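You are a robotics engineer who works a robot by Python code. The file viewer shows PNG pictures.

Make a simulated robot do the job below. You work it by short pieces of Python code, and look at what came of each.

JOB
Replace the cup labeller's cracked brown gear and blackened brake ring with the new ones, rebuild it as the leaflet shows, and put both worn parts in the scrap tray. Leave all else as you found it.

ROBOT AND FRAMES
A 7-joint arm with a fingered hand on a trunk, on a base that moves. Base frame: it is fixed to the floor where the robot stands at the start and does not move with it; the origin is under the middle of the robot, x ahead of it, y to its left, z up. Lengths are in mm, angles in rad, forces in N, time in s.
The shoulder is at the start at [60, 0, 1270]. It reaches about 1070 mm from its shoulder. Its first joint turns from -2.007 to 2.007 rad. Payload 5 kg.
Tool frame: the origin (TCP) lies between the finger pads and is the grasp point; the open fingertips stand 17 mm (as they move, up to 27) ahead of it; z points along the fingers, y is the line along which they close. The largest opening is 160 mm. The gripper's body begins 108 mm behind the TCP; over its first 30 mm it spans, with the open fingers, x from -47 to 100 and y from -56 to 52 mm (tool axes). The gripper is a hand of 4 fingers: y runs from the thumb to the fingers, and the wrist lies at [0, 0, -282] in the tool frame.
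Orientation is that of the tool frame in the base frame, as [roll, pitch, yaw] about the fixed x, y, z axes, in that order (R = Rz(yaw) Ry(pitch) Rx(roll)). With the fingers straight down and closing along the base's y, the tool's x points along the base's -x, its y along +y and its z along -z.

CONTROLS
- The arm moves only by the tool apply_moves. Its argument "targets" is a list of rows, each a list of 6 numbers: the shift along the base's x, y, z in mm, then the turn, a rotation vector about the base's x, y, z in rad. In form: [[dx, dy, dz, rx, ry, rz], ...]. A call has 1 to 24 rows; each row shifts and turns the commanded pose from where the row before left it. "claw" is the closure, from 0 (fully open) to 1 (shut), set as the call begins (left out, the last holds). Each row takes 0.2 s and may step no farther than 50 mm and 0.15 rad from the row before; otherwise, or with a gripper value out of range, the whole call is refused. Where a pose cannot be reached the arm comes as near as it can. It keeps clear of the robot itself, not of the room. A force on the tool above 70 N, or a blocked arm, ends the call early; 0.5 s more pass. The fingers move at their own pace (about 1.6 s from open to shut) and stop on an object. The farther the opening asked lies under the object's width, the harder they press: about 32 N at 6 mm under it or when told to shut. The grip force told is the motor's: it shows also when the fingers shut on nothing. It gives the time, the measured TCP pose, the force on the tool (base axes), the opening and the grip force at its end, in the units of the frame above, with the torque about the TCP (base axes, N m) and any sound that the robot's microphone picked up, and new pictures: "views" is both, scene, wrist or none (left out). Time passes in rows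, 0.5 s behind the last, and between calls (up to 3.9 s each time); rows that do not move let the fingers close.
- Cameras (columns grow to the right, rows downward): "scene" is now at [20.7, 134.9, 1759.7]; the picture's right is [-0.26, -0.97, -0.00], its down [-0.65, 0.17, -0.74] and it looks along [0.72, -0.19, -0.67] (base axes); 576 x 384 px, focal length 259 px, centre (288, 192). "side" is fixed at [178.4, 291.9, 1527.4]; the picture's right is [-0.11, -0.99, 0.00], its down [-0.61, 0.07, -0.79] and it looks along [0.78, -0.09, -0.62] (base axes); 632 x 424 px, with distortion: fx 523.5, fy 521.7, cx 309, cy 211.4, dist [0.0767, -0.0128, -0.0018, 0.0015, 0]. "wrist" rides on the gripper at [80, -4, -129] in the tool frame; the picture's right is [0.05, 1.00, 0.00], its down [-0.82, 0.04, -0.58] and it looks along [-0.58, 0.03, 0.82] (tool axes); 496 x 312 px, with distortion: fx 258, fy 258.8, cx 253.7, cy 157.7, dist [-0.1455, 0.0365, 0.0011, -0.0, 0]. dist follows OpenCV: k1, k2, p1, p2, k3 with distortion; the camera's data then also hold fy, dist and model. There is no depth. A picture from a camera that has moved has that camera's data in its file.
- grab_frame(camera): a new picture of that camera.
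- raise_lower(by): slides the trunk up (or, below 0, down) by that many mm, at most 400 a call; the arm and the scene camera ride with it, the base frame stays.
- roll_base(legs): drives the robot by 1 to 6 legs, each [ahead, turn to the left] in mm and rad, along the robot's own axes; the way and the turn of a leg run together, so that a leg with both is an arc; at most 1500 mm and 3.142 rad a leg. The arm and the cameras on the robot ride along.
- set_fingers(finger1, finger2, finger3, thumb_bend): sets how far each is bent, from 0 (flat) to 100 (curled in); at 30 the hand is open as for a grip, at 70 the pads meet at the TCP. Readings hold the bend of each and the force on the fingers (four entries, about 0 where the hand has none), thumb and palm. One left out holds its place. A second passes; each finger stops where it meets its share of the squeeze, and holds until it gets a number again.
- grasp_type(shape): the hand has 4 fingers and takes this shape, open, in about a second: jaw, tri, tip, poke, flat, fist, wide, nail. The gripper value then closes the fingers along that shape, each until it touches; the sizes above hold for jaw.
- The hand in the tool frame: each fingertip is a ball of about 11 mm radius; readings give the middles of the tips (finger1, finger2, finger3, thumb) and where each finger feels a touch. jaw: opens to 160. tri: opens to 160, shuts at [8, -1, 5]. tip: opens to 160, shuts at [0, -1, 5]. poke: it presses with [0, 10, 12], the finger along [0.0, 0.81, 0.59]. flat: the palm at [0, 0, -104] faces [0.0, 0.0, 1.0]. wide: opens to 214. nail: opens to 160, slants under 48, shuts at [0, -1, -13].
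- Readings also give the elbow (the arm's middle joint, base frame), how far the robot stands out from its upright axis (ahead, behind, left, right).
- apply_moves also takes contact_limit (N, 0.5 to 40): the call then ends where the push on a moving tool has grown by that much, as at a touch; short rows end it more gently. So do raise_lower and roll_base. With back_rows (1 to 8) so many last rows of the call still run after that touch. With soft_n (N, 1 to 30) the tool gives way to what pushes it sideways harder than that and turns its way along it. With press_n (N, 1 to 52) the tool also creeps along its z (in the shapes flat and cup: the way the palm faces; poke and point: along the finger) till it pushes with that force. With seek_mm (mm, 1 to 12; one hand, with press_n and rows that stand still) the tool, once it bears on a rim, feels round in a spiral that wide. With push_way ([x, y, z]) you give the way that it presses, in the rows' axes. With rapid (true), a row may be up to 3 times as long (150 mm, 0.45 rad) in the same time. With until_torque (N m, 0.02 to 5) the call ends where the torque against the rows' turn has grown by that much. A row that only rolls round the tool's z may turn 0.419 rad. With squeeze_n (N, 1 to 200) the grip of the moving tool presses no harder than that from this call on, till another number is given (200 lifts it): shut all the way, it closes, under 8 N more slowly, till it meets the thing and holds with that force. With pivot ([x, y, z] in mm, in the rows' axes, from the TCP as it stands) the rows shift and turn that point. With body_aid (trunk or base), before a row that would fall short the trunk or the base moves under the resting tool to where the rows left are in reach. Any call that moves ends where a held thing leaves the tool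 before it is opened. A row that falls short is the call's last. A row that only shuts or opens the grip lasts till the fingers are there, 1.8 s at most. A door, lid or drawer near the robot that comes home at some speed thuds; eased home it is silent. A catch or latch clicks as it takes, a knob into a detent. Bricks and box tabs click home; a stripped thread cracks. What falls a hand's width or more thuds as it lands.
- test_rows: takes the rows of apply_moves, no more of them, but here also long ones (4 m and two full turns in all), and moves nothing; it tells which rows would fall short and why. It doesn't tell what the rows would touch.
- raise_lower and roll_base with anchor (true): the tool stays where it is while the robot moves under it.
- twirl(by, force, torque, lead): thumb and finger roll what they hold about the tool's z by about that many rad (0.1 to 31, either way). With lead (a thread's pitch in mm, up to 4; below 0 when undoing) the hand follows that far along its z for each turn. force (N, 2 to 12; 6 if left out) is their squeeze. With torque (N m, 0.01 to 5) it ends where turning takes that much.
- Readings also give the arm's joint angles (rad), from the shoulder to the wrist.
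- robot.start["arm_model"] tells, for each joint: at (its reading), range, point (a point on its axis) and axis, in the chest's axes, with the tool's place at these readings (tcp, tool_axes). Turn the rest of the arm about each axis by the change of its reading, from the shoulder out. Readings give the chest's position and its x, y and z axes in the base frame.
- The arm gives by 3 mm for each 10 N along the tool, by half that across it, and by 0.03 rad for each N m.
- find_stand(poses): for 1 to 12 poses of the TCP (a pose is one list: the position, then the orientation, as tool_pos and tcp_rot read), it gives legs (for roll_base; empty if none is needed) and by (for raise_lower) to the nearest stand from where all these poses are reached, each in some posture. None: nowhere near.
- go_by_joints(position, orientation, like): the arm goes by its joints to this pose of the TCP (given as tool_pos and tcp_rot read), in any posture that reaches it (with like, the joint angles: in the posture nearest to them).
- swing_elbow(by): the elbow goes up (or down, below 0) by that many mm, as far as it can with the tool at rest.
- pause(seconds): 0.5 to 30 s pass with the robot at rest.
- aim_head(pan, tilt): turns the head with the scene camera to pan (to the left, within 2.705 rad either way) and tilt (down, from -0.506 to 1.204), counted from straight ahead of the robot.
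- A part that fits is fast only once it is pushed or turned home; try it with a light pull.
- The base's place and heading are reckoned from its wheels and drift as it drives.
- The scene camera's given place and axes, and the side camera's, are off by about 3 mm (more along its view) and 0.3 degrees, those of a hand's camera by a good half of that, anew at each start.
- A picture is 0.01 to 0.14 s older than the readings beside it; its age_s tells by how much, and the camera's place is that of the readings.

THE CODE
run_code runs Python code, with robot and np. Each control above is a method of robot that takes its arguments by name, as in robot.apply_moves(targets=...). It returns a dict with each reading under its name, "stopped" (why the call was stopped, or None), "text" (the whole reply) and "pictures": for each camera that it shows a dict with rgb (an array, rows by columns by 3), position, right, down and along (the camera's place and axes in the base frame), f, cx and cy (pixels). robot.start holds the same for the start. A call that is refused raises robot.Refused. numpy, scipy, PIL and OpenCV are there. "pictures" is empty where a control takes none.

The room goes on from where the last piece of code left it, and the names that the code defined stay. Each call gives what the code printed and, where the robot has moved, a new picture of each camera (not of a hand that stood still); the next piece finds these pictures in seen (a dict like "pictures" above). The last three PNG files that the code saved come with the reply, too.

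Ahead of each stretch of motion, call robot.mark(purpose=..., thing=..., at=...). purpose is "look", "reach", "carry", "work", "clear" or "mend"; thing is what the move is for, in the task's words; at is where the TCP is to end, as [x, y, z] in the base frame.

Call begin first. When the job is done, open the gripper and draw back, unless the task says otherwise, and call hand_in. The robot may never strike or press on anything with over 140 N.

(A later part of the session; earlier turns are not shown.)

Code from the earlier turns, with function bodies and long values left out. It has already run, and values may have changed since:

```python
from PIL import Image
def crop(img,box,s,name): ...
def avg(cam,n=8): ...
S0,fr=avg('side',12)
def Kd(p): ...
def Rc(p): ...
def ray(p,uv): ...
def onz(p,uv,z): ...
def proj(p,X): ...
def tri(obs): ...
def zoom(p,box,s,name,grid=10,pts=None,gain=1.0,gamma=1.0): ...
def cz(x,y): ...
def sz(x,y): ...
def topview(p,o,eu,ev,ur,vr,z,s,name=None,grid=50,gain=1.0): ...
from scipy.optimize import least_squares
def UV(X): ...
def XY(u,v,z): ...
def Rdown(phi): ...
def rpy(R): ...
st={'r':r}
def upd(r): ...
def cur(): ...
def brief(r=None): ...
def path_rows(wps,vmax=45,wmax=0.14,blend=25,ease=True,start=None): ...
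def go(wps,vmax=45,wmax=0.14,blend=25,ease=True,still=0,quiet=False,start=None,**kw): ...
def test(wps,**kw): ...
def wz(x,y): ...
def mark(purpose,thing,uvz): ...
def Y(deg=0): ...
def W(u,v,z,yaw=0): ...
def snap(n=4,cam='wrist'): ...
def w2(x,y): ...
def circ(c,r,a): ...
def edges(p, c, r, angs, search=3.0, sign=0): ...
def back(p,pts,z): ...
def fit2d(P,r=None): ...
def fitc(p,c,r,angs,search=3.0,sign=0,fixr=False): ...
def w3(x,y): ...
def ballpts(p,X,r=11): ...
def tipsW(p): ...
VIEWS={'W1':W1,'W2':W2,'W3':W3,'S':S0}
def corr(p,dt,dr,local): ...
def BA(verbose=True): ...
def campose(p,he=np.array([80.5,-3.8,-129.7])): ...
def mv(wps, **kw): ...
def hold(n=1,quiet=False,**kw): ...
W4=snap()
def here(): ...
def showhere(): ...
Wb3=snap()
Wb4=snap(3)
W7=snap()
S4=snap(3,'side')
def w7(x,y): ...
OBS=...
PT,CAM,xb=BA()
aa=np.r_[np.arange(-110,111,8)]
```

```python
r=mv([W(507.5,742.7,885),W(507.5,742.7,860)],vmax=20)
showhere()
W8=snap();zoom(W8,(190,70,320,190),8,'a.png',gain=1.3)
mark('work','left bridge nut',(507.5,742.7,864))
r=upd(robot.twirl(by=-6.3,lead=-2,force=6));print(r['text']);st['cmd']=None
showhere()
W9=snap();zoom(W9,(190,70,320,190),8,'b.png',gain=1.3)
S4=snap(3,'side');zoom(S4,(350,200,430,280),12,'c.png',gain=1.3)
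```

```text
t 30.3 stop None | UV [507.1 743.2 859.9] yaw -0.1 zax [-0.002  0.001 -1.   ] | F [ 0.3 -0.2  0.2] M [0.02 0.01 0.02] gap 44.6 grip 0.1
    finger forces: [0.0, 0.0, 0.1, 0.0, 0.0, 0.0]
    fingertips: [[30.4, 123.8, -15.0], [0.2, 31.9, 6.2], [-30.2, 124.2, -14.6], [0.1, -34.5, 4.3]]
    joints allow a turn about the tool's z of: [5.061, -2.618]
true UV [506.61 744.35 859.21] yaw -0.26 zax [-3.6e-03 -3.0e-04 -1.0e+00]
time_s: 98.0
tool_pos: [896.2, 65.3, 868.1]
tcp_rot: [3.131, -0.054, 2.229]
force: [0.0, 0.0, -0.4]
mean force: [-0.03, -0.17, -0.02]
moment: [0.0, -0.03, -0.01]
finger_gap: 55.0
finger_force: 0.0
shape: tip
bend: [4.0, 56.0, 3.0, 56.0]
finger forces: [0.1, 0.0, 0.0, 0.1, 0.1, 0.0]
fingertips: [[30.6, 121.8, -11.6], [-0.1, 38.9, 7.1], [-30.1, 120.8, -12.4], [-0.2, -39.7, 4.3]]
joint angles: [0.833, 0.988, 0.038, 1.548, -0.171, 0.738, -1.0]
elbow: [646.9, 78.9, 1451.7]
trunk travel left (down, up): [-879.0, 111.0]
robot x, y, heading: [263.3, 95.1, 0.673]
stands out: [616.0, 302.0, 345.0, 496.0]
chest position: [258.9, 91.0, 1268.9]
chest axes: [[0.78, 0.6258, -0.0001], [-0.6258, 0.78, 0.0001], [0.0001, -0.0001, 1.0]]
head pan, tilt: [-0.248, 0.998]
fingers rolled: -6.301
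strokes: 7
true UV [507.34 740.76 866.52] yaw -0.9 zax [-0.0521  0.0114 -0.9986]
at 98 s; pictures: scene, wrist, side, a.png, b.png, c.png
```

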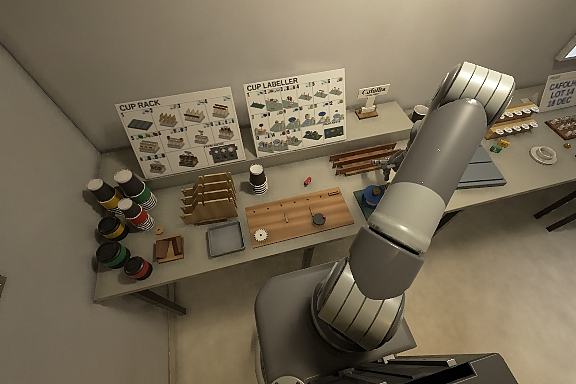

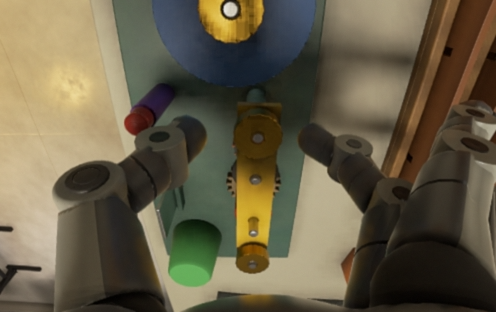

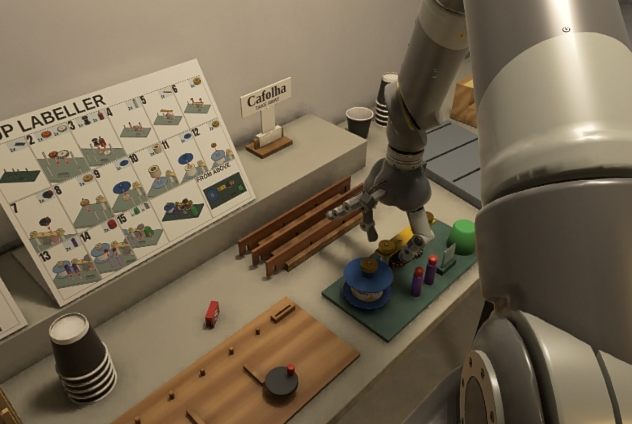

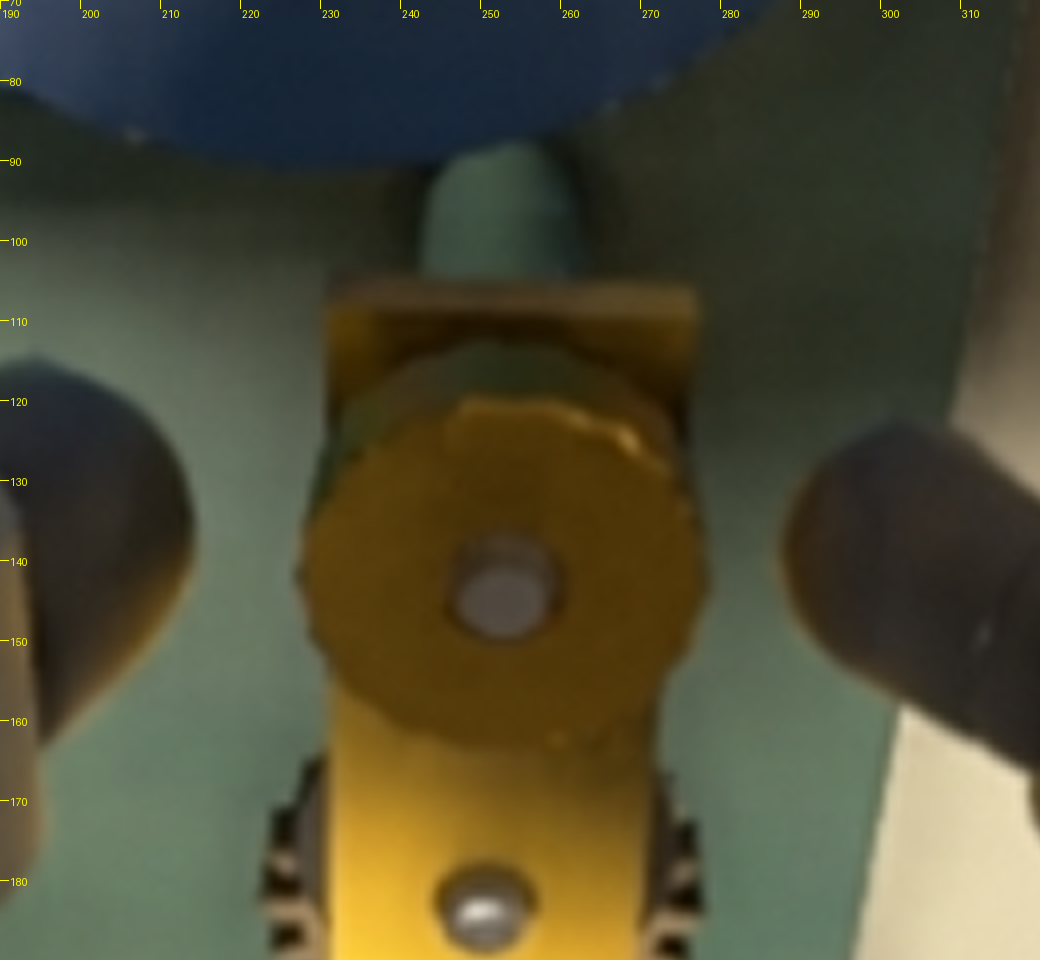

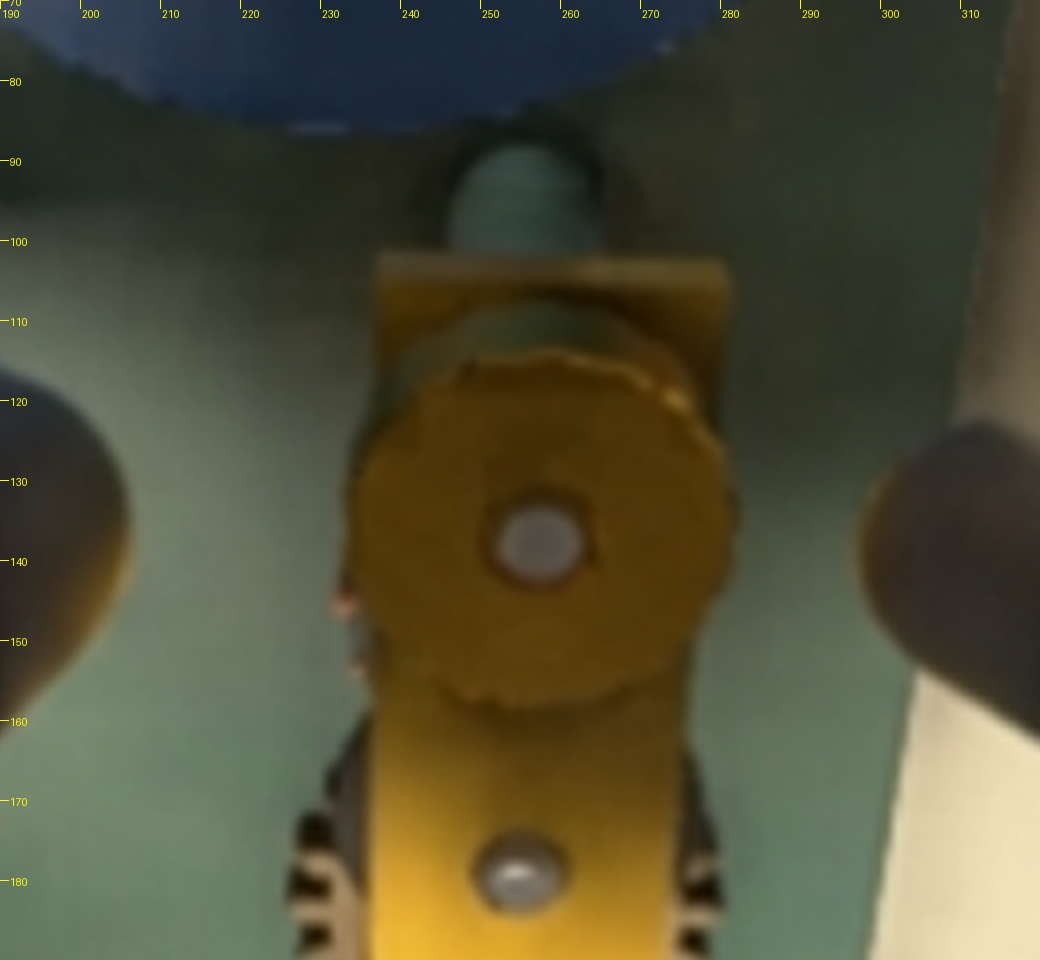

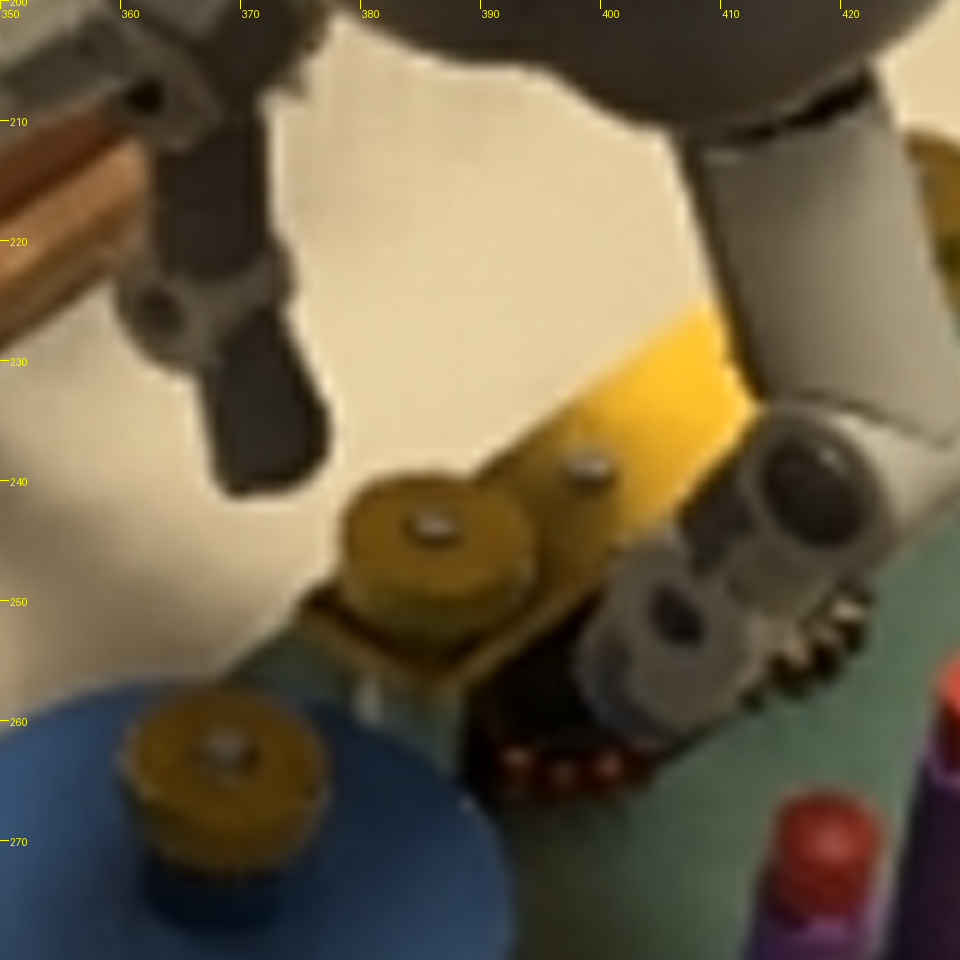

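```python
S5=snap(6,'side')
a=zoom(S0,(372,232,402,262),24,None,gain=1.3);b=zoom(S5,(372,232,402,262),24,None,gain=1.5)
im=Image.new('RGB',(1440,720));im.paste(a,(0,0));im.paste(b,(720,0));im.save('a.png')
def fixc(p): return corr(p,xb[0:3],xb[3:6]*1e-3,True)
for nm,Wv,stud in (('W8',W8,(252.8,145.3)),('W9',W9,(257.5,137.8))):
    q=fixc(Wv);print(nm,'stud',UV(onz(q,stud,862.4)).round(1))
    for z in (858,860):
        c0=UV(onz(q,(stud[0],stud[1]-3),z))
        c,r_,res,e=fitc(q,c0,15,np.r_[np.arange(-100,101,6)],2.5);print(z,c.round(1),round(r_,2),round(res,2))
```

```text
W8 stud [506.8 743.5 862.4]
858 [508.1 743.5 858. ] 15.13 0.16
860 [506.8 743.5 860. ] 14.91 0.15
W9 stud [506.6 742.7 862.4]
858 [508.7 742.8 858. ] 15.24 0.22
860 [507.6 742.7 860. ] 15.03 0.18
at 98 s; pictures: a.png
```

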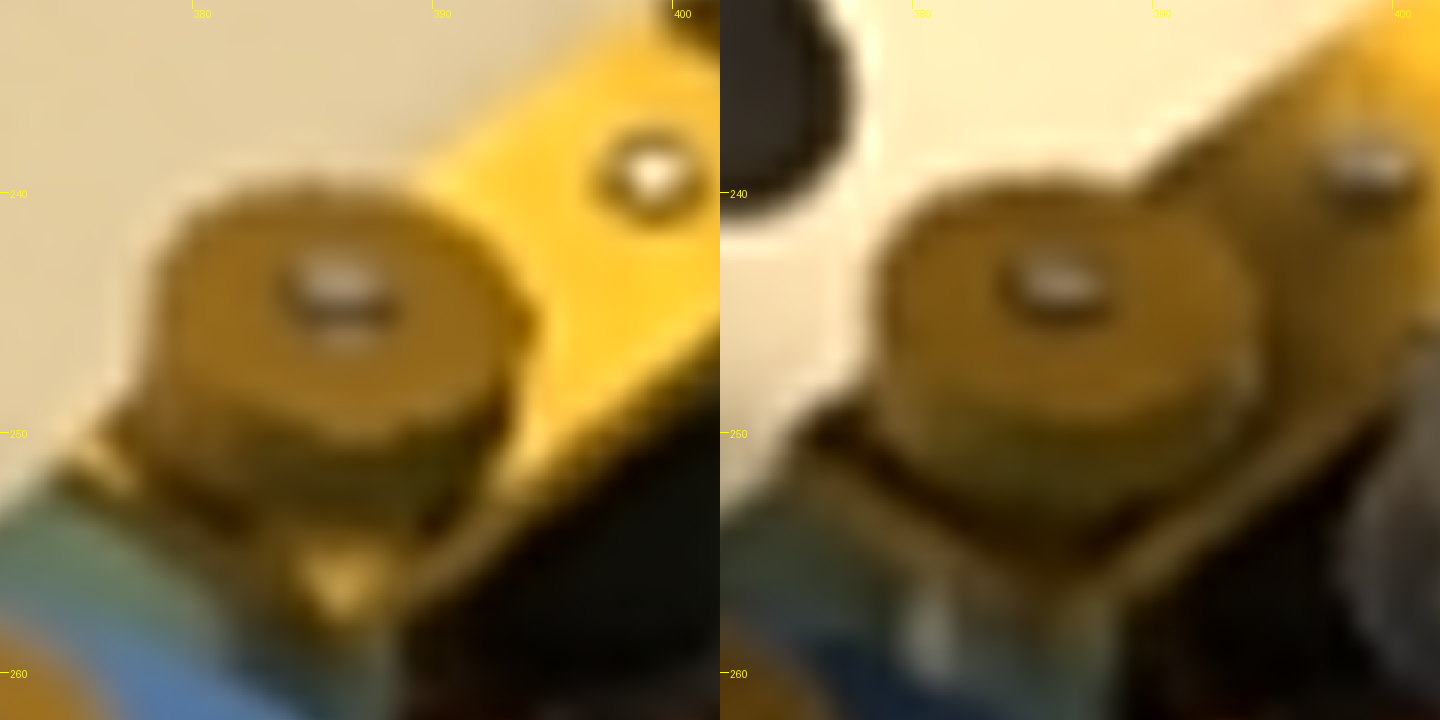

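```python
import time
st['cmd']=here()
r=mv([W(507.2,743,860.5)],claw=0.75);showhere()
t0=time.time()
r=upd(robot.twirl(by=-12.6,lead=-1.5,force=8));brief();st['cmd']=None
print('wall',time.time()-t0)
showhere()
W10=snap();zoom(W10,(190,70,320,190),8,'b.png',gain=1.3)
S5=snap(3,'side');zoom(S5,(350,200,430,280),12,'c.png',gain=1.3)
```

```text
t 98.7 stop None | UV [507.6 741.3 861.6] yaw -0.0 zax [-0.003 -0.001 -1.   ] | F [ 0.2 -0.3 -0.4] M [ 0.02 -0.01  0.  ] gap 41.6 grip 0.0
    finger forces: [0.1, 0.0, 0.0, 0.0, 0.0, 0.1]
    fingertips: [[30.2, 119.3, -10.7], [-0.2, 30.3, 6.2], [-30.1, 120.8, -12.4], [0.0, -34.5, 4.1]]
    joints allow a turn about the tool's z of: [5.061, -2.618]
true UV [507.69 742.88 860.73] yaw -0.06 zax [-0.0046  0.0015 -1.    ]
t 180.8 stop the grip shut on nothing | UV [513.7 729.5 863.1] yaw -171.3 zax [ 0.021 -0.042 -0.999] | F [-1.7 -0.2 -0.4] M [-0.04  0.   -0.07] gap 113.2 grip 7.9
    mean force: [-0.9, 1.17, -0.31]
    finger forces: [0.0, 4.8, 0.0, 0.0, 5.7, 0.1]
    fingertips: [[29.9, 94.9, 4.0], [0.0, 61.2, 6.7], [-29.5, 95.6, 5.2], [-0.4, -63.2, 5.1]]
    touch: [-, [5.0, 54.9, 8.4], -, [2.3, -53.4, 5.1]]
    fingers rolled: -3.368
    strokes: 5
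    stopped: the grip shut on nothing
wall 245.79685640335083
true UV [513.81 729.35 862.34] yaw -171.25 zax [ 0.045  -0.0101 -0.9989]
at 185 s; pictures: scene, wrist, side, b.png, c.png
```

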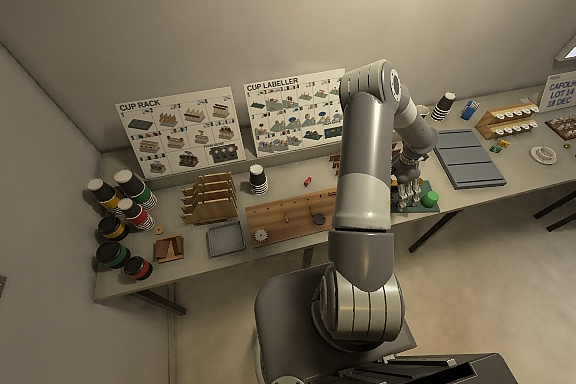

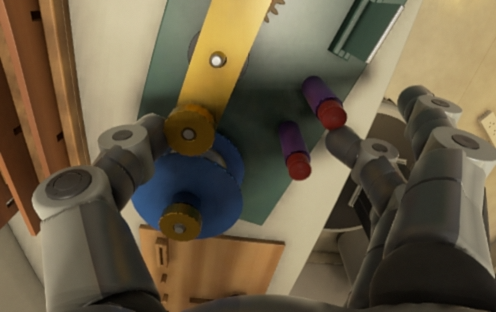

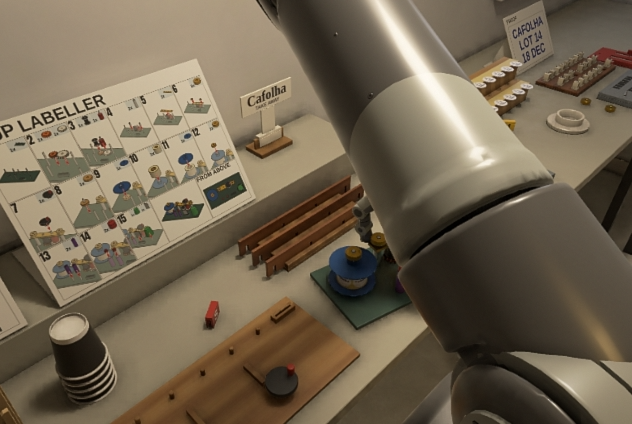

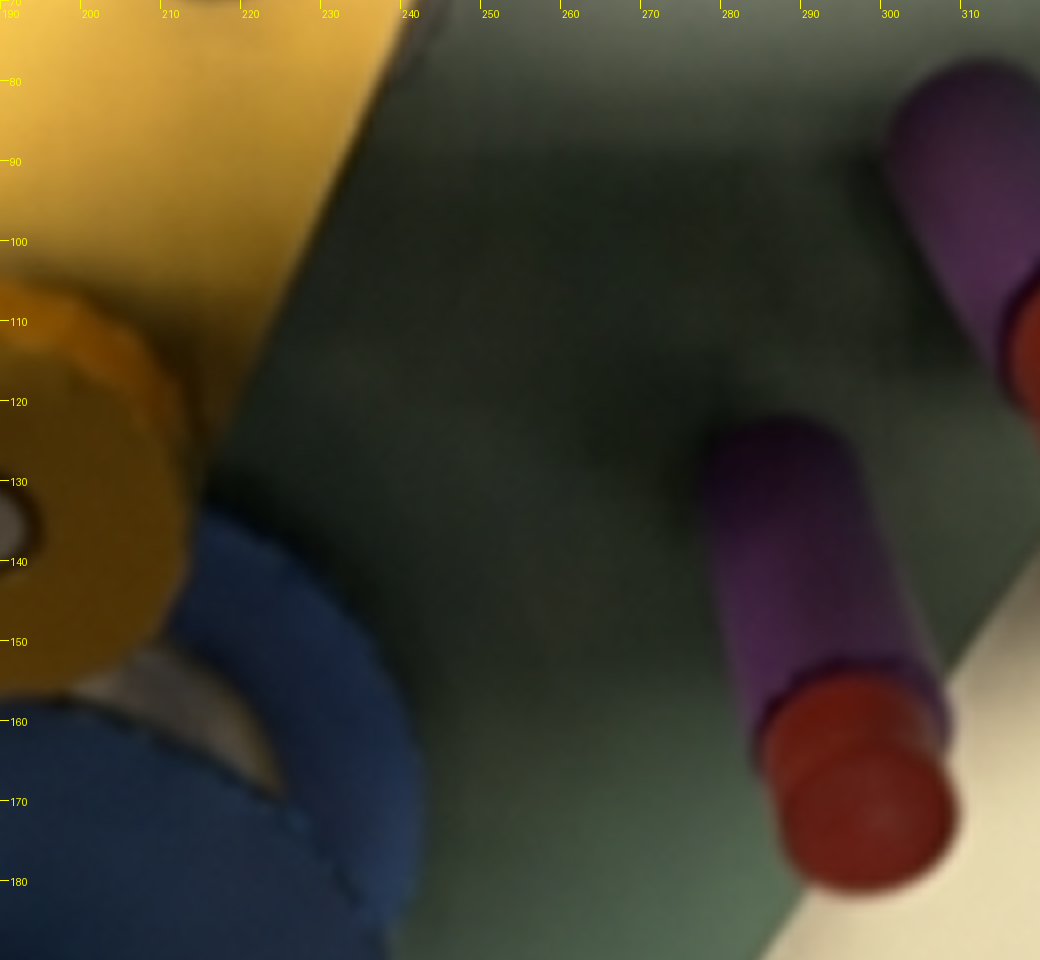

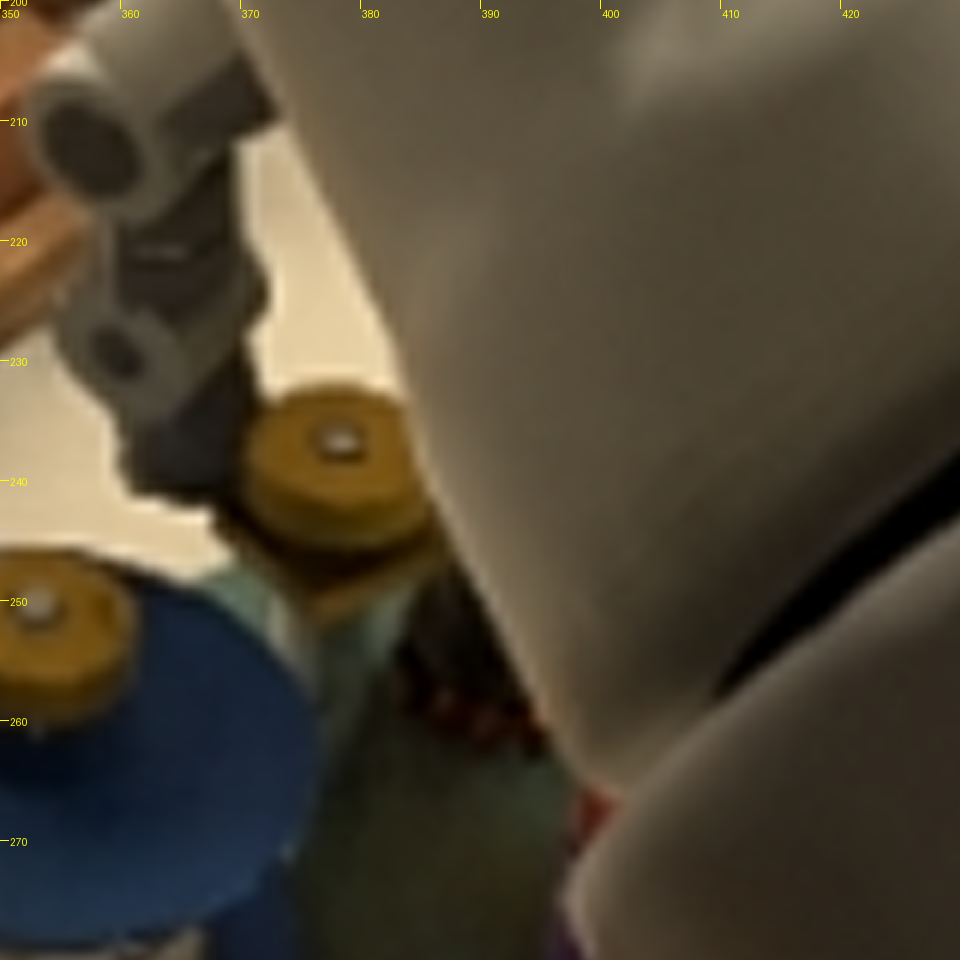

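```python
print(st['r']['joint angles'])
q=fixc(W10)
zoom(W10,(0,0,496,312),3,'a.png',gain=1.3,grid=20)
for k,uv,z in (('nutA',(189,135),862.4),('pin',(217,60),848.3),('nutS',(179,229),871.1),('cap1',(298.5,172),853.9),('cap2',(334,118),853.9)):
    print(k,UV(onz(q,uv,z)).round(1),PT[k].round(1))
zoom(S5,(230,150,500,360),5,'b.png',gain=1.2,grid=20)
Cn=snap(3,'scene');zoom(Cn,(300,120,520,260),6,'c.png',grid=20)
```

```text
[0.302, 1.114, -0.674, 1.62, 0.7, 0.838, 1.365]
nutA [510.3 767.6 862.4] [506.7 742.  862.4]
pin [552.5 757.9 848.3] [548.9 742.2 848.3]
nutS [438.5 769.4 871.1] [437.3 726.8 871.1]
cap1 [490.5 693.7 853.9] [504.  664.7 853.9]
cap2 [533.4 683.5 853.9] [546.8 664.7 853.9]
at 189 s; pictures: a.png, b.png, c.png
```

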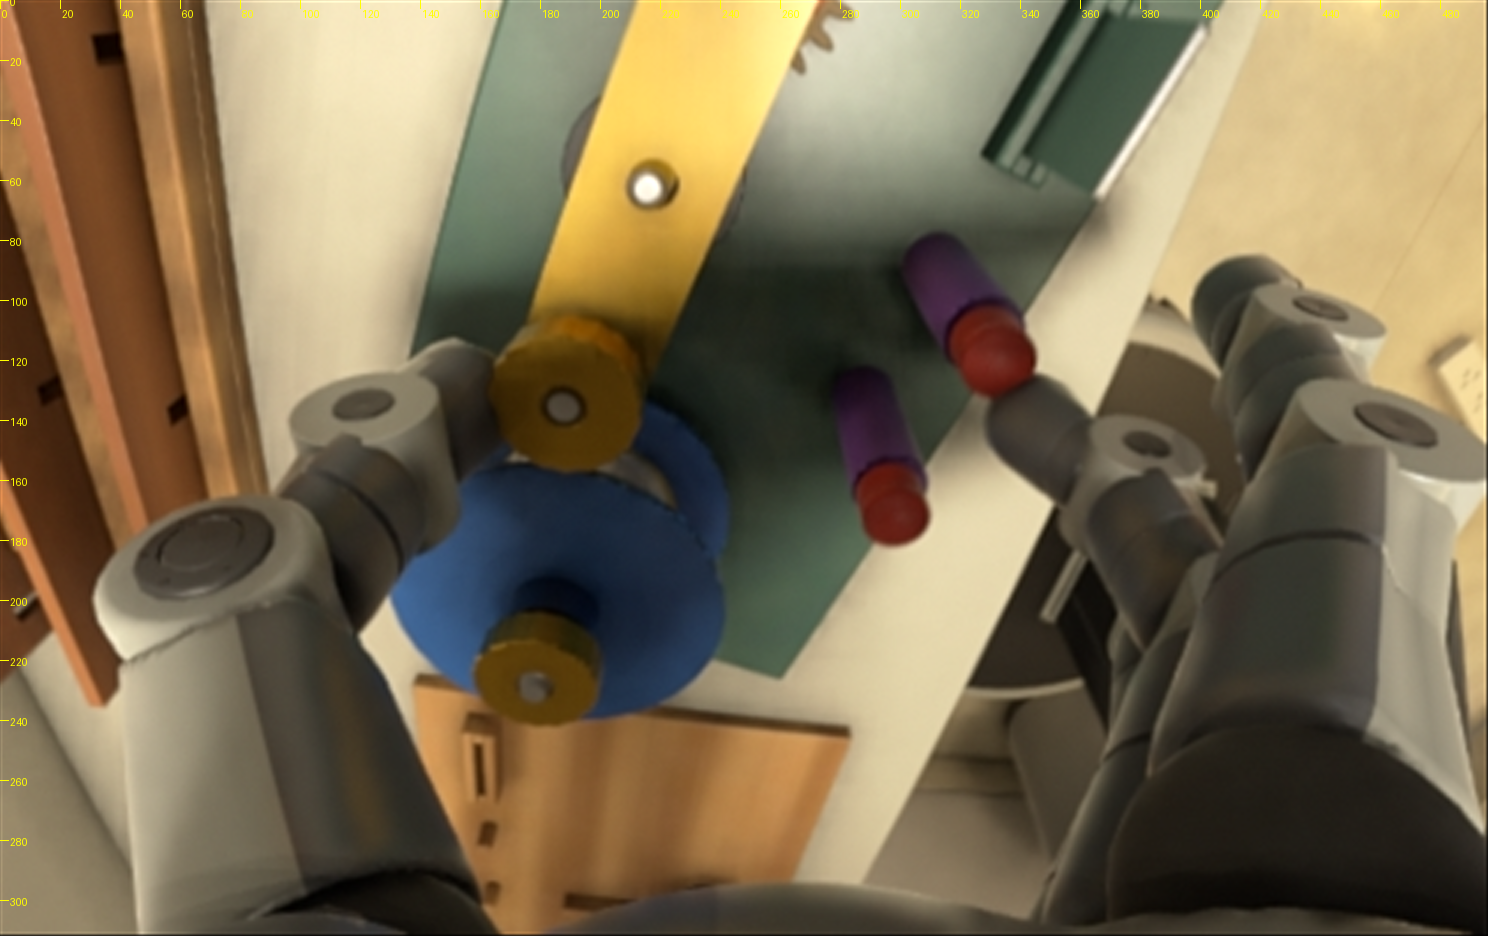

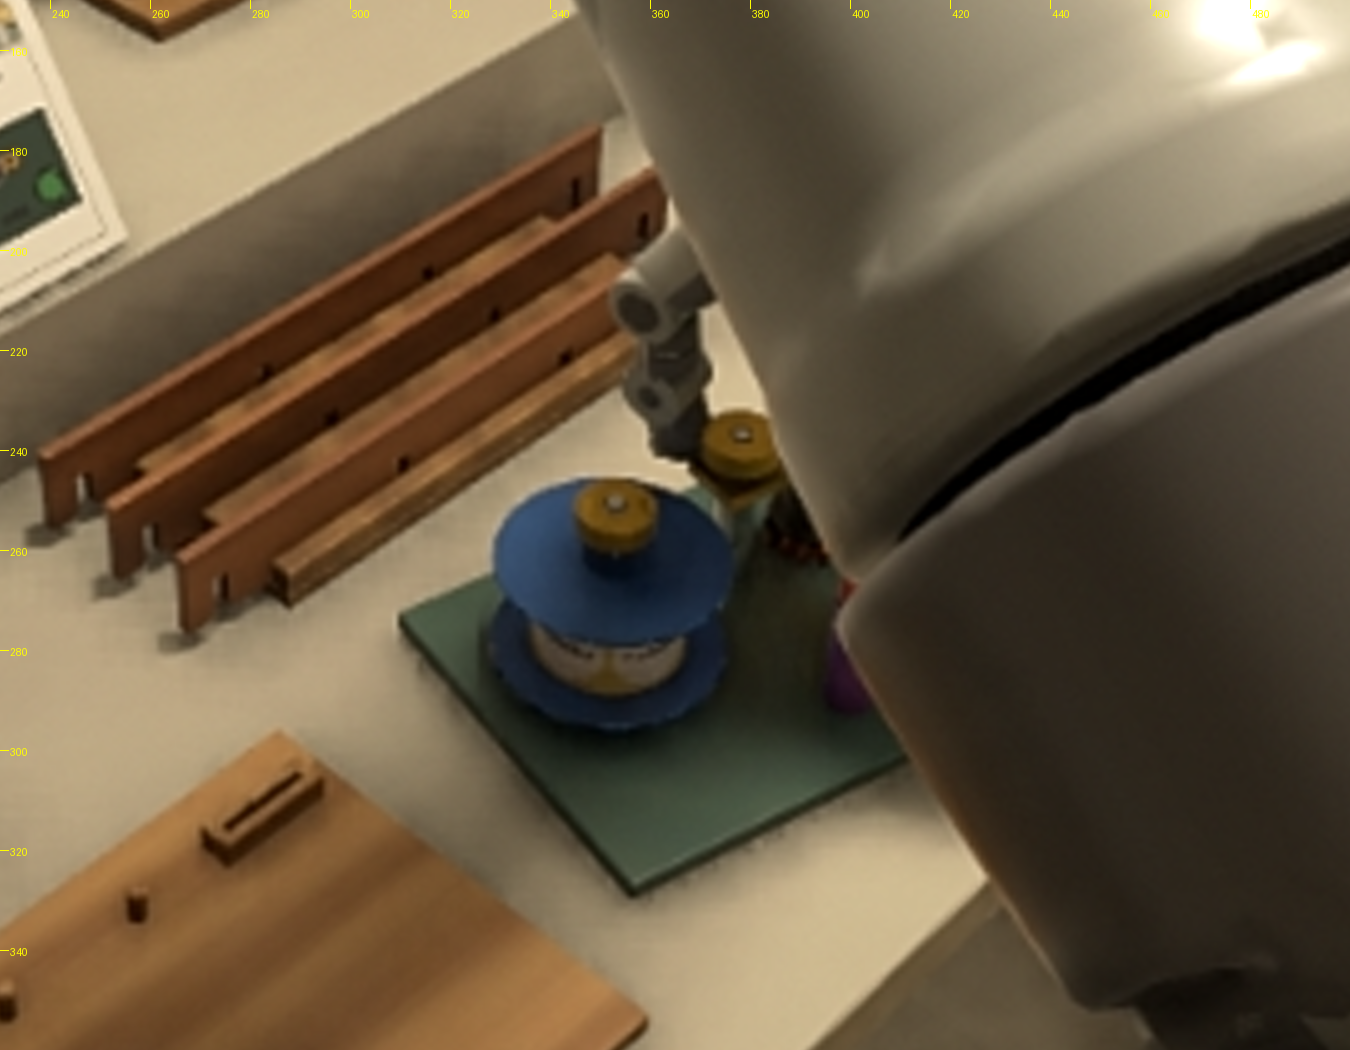

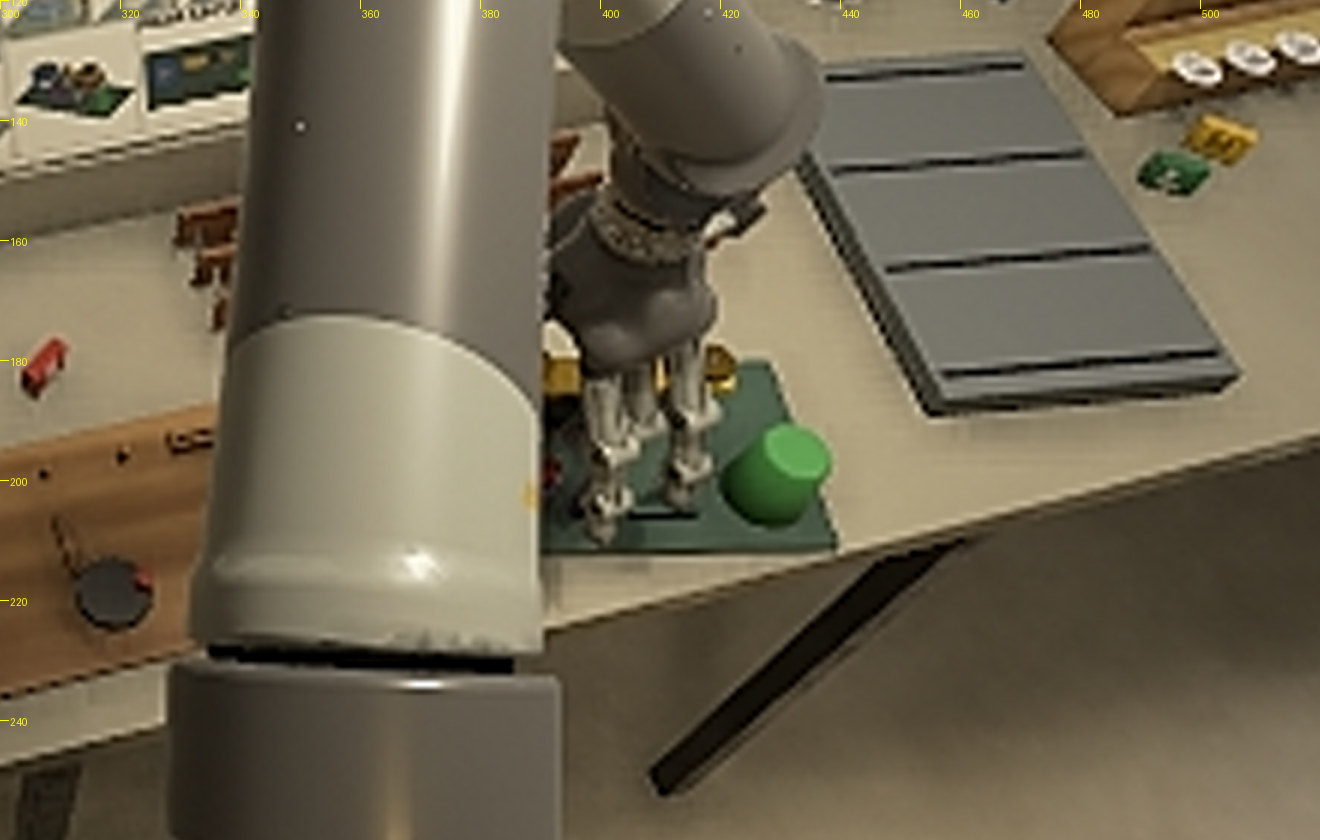

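```python
st['cmd']=here()
mark('mend','cup labeller',(438.5,769.4,905))
r=hold(1,claw=0.22,quiet=True)
r=mv([W(513.8,729.5,925,-171)],quiet=True,vmax=35)
r=mv([W(480,748,935,-92),W(438.5,769.4,912,-13)],claw=0.72)
showhere();print(st['r']['joint angles'])
W11=snap();zoom(W11,(150,20,350,290),4.5,'a.png',gain=1.2)
S5=snap(3,'side');zoom(S5,(290,160,500,350),6,'b.png',gain=1.2,grid=20)
```

```text
t 200.1 stop None | UV [442.2 760.4 912.7] yaw -13.4 zax [ 0.006  0.005 -1.   ] | F [ 0.7 -0.1 -0.3] M [-0.03 -0.   -0.02] gap 43.9 grip 0.0
    finger forces: [0.1, 0.0, 0.0, 0.1, 0.1, 0.0]
    fingertips: [[30.6, 121.3, -12.3], [-0.7, 33.3, 7.6], [-30.2, 125.7, -15.2], [0.6, -34.3, 3.6]]
    joints allow a turn about the tool's z of: [4.712, -2.967]
true UV [441.29 760.14 911.05] yaw -13.36 zax [-5.0e-04  7.4e-03 -1.0e+00]
[0.641, 0.833, -0.045, 1.728, -0.101, 0.67, -0.668]
at 200 s; pictures: scene, wrist, side, a.png, b.png
```

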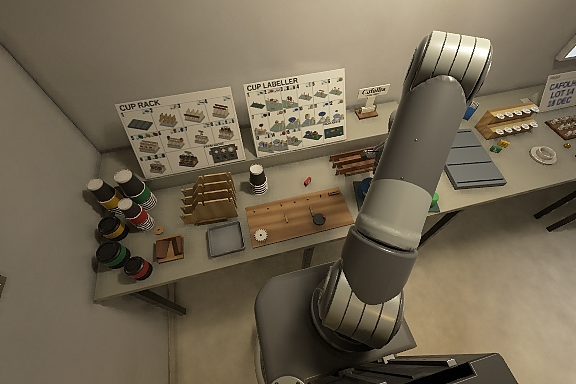

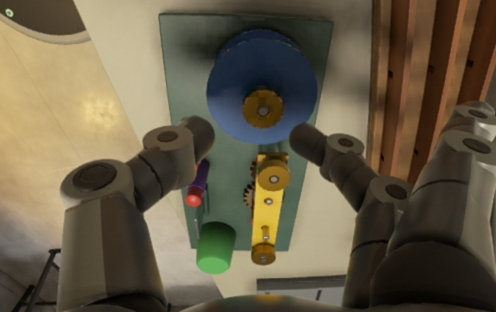

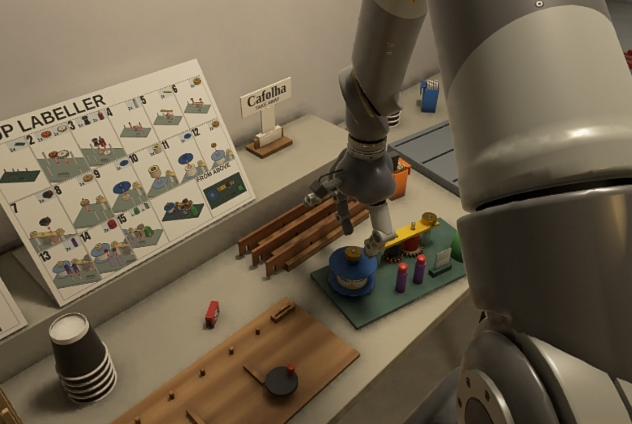

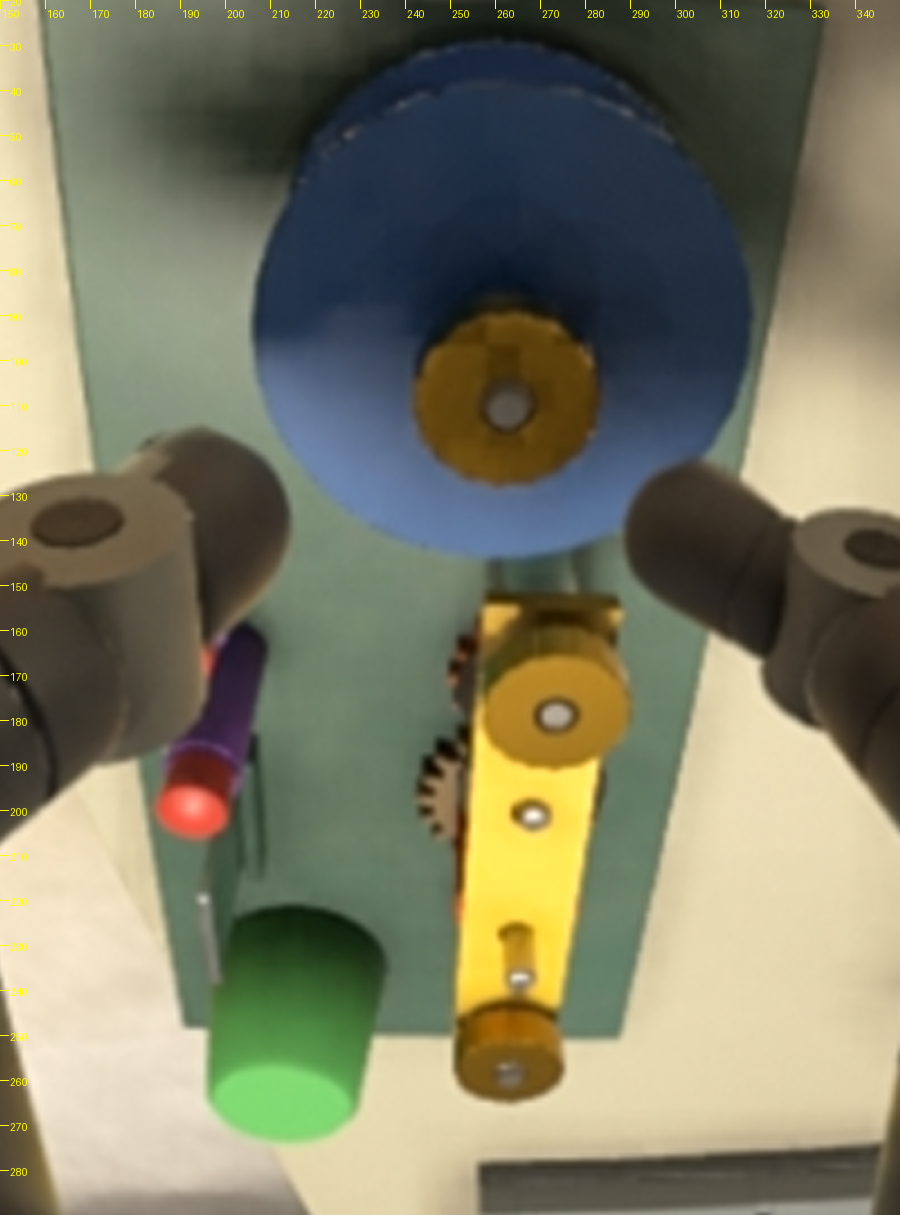

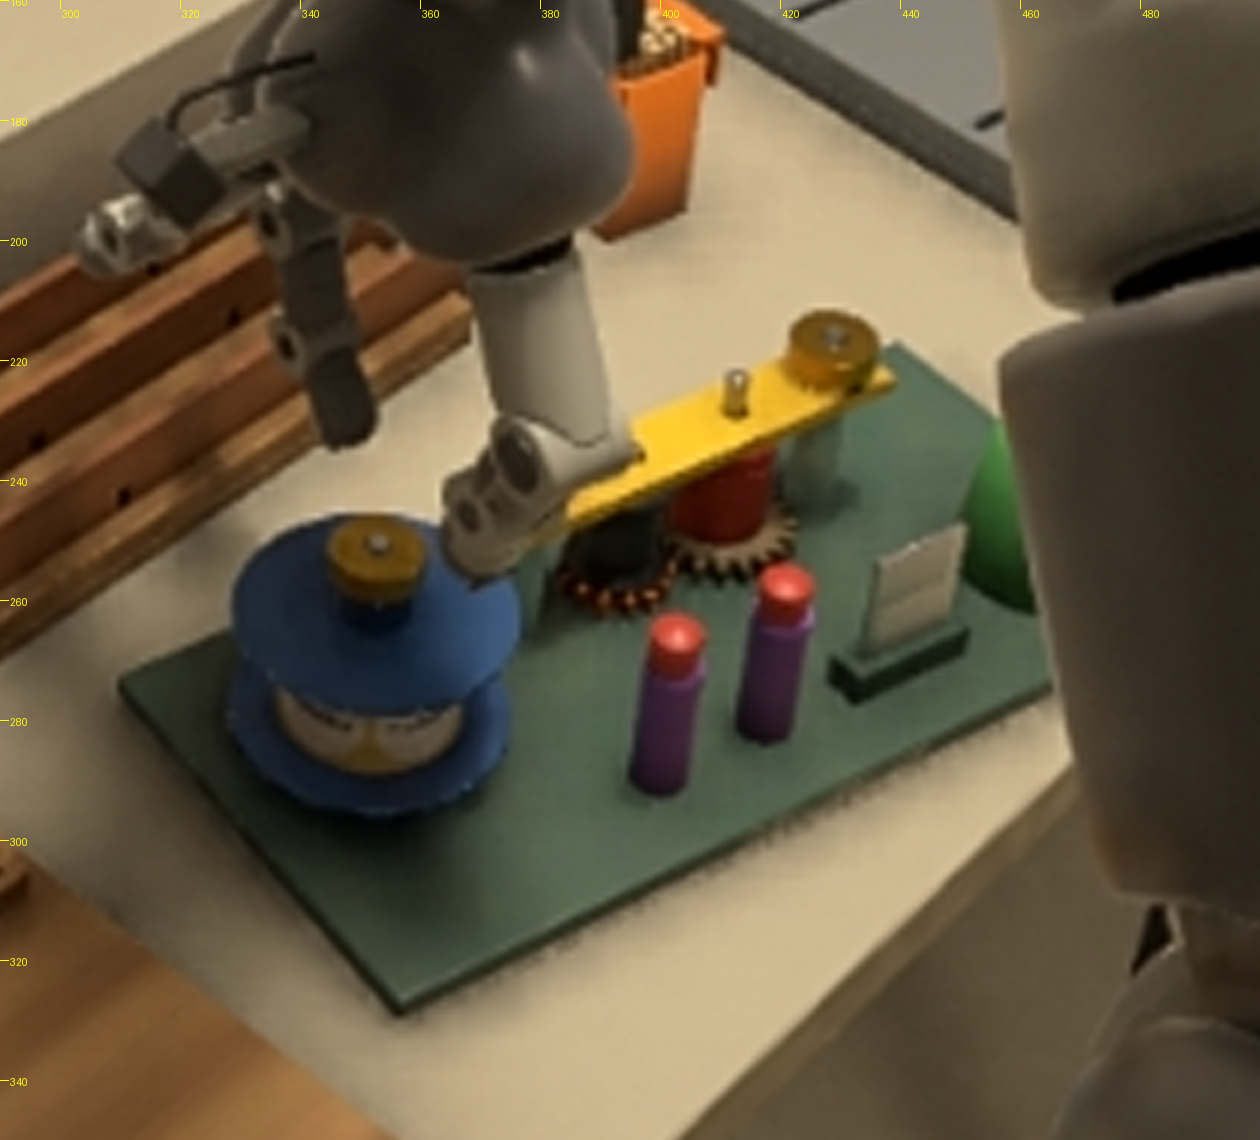

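```python
def mpose(obs,cam,verbose=True):
    # obs: {name:uv}; returns (du,dv,deg) about REF
    def f(x):
        return np.concatenate([proj(cam,XY(*m2w(PT[k],x)))[0]-np.array(uv) for k,uv in obs.items()])
    s=least_squares(f,[0,0,0.])
    if verbose: print('pose',s.x.round(2),'res',s.fun.round(1))
    return s.x
REF=np.array([550,740.])
def m2w(p,x):
    a=np.radians(x[2]);d=np.array(p[:2])-REF
    return np.array([REF[0]+x[0]+d[0]*np.cos(a)-d[1]*np.sin(a),REF[1]+x[1]+d[0]*np.sin(a)+d[1]*np.cos(a),p[2]])
def z11(x,y): return (150+x/4.5,20+y/4.5)
MP=mpose({'nutS':z11(508,408),'nutA':z11(556,714),'pin':z11(533,816),'shaft':z11(519,978),'nutB':z11(509,1075),'cap2':z11(193,808),'cBR':z11(620,1036),'cR':z11(184,1026)},fixc(W11))
print(m2w(PT['nutS'],MP))
# bridge height from its near-end top corners
ob=[(CAM['W1'],wz(447,631)),(CAM['W2'],w2(499,377)),(CAM['W7'],w7(288,324)),(fixc(W8),(190+326/8,70+318/8)),(CAM['S'],sz(499,433))]
X,res=tri(ob);print(UV(X).round(1),res)
ob=[(CAM['W1'],wz(571,635)),(CAM['W2'],w2(668,380)),(CAM['W7'],w7(474,328)),(fixc(W8),(190+699/8,70+321/8)),(CAM['S'],sz(417,391))]
X,res=tri(ob);print(UV(X).round(1),res)
zoom(W11,(235,140,300,275),9,'a.png',gain=1.0)
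zoom(S5,(400,205,445,255),22,'b.png',gain=1.2,grid=5)
```

```text
pose [  3.04  13.16 -13.69] res [ 0.1 -0.3 -0.  -0.2  0.2 -0.2  0.1 -0.4 -0.1  0.2 -0.1  0.9 -0.   0.7
 -0.1  0. ]
[440.46641108 766.98652962 871.09272483]
[491.  728.4 849.2] [array([ 0.67, -0.02]), array([0.35, 0.2 ]), array([-0.02,  0.4 ]), array([-2.24, -0.19]), array([-0.12,  0.14])]
[491.  756.5 846.7] [array([-0.09, -0.39]), array([0.54, 0.56]), array([0.42, 0.25]), array([-1.75, -0.31]), array([-0.15, -0.12])]
at 200 s; pictures: a.png, b.png
```

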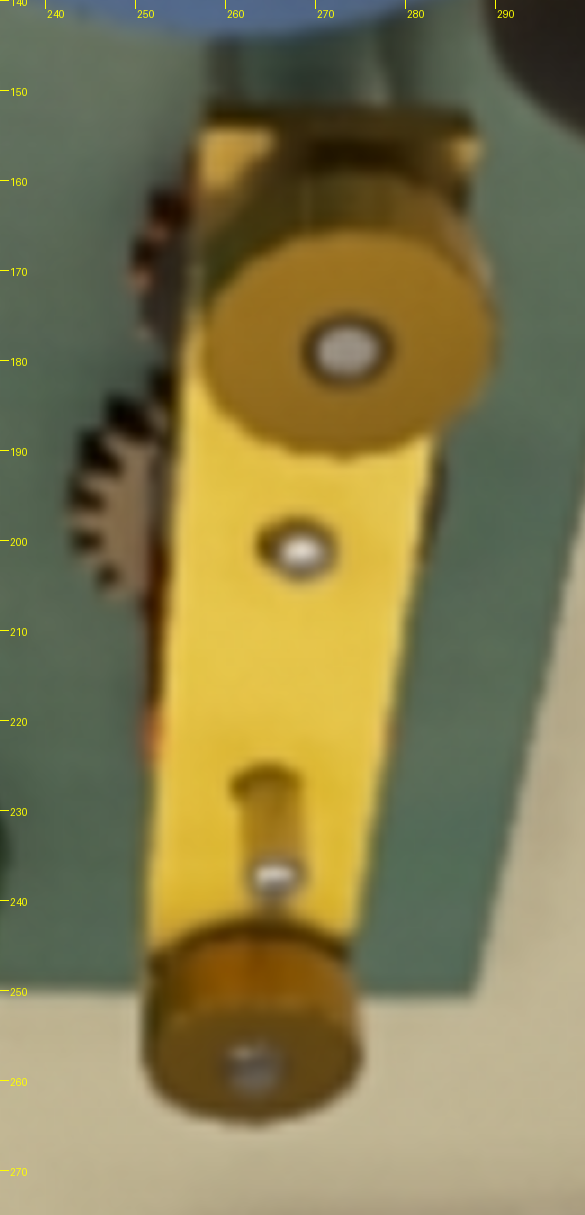

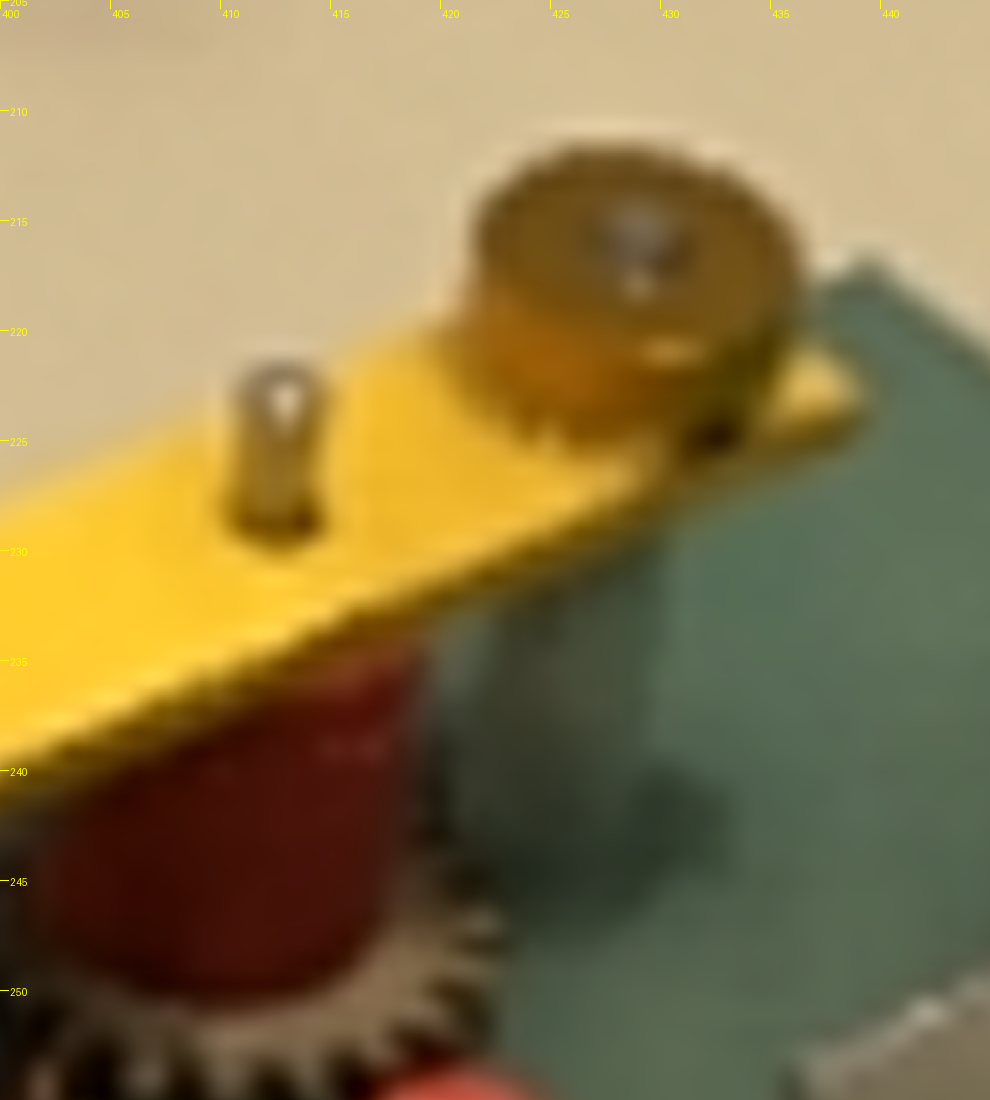

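```python
def sync(yaw=None):
    p1,R1=here();p2,R2=cur()
    p=(p1+p2)/2;st['cmd']=(p,R1);return UV(p)
print(sync())
mark('mend','cup labeller',(440.5,767.7,867.5))
r=mv([W(440.5,767.7,892,-13.7),W(440.5,767.7,867.5,-13.7)],vmax=20)
showhere()
r=hold(3,claw=0.86,squeeze_n=15)
W12=snap();zoom(W12,(150,20,350,290),4,'a.png',gain=1.2)
```

```text
[441.73314596 760.24780605 911.87611002]
t 201.3 stop None | UV [440.8 768.2 868.2] yaw -13.4 zax [ 0.007  0.005 -1.   ] | F [0.3 0.2 0.3] M [ 0.02 -0.03 -0.01] gap 43.9 grip 0.0
    finger forces: [0.0, 0.1, 0.1, 0.0, 0.1, 0.1]
    fingertips: [[30.6, 121.3, -12.3], [-0.7, 33.3, 7.6], [-30.2, 125.7, -15.2], [0.6, -34.3, 3.6]]
    joints allow a turn about the tool's z of: [4.712, -2.967]
true UV [440.96 767.61 867.14] yaw -13.54 zax [-0.002   0.0072 -1.    ]
t 203.4 stop None | UV [441.  768.6 867.9] yaw -13.6 zax [ 0.007  0.005 -1.   ] | F [0.6 1.3 1. ] M [-0.    0.01 -0.06] gap 27.3 grip 15.2
    mean force: [0.54, 0.44, 0.08]
    finger forces: [0.1, 12.8, 0.1, 0.1, 11.6, 0.0]
    fingertips: [[30.2, 107.9, -1.6], [-0.2, 21.6, 5.7], [-30.2, 109.0, -1.7], [0.9, -25.3, 2.5]]
    touch: [-, [1.3, 14.1, 4.7], -, [-1.3, -15.2, 2.8]]
    joints allow a turn about the tool's z of: [4.712, -2.967]
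at 203 s; pictures: scene, wrist, side, a.png
```

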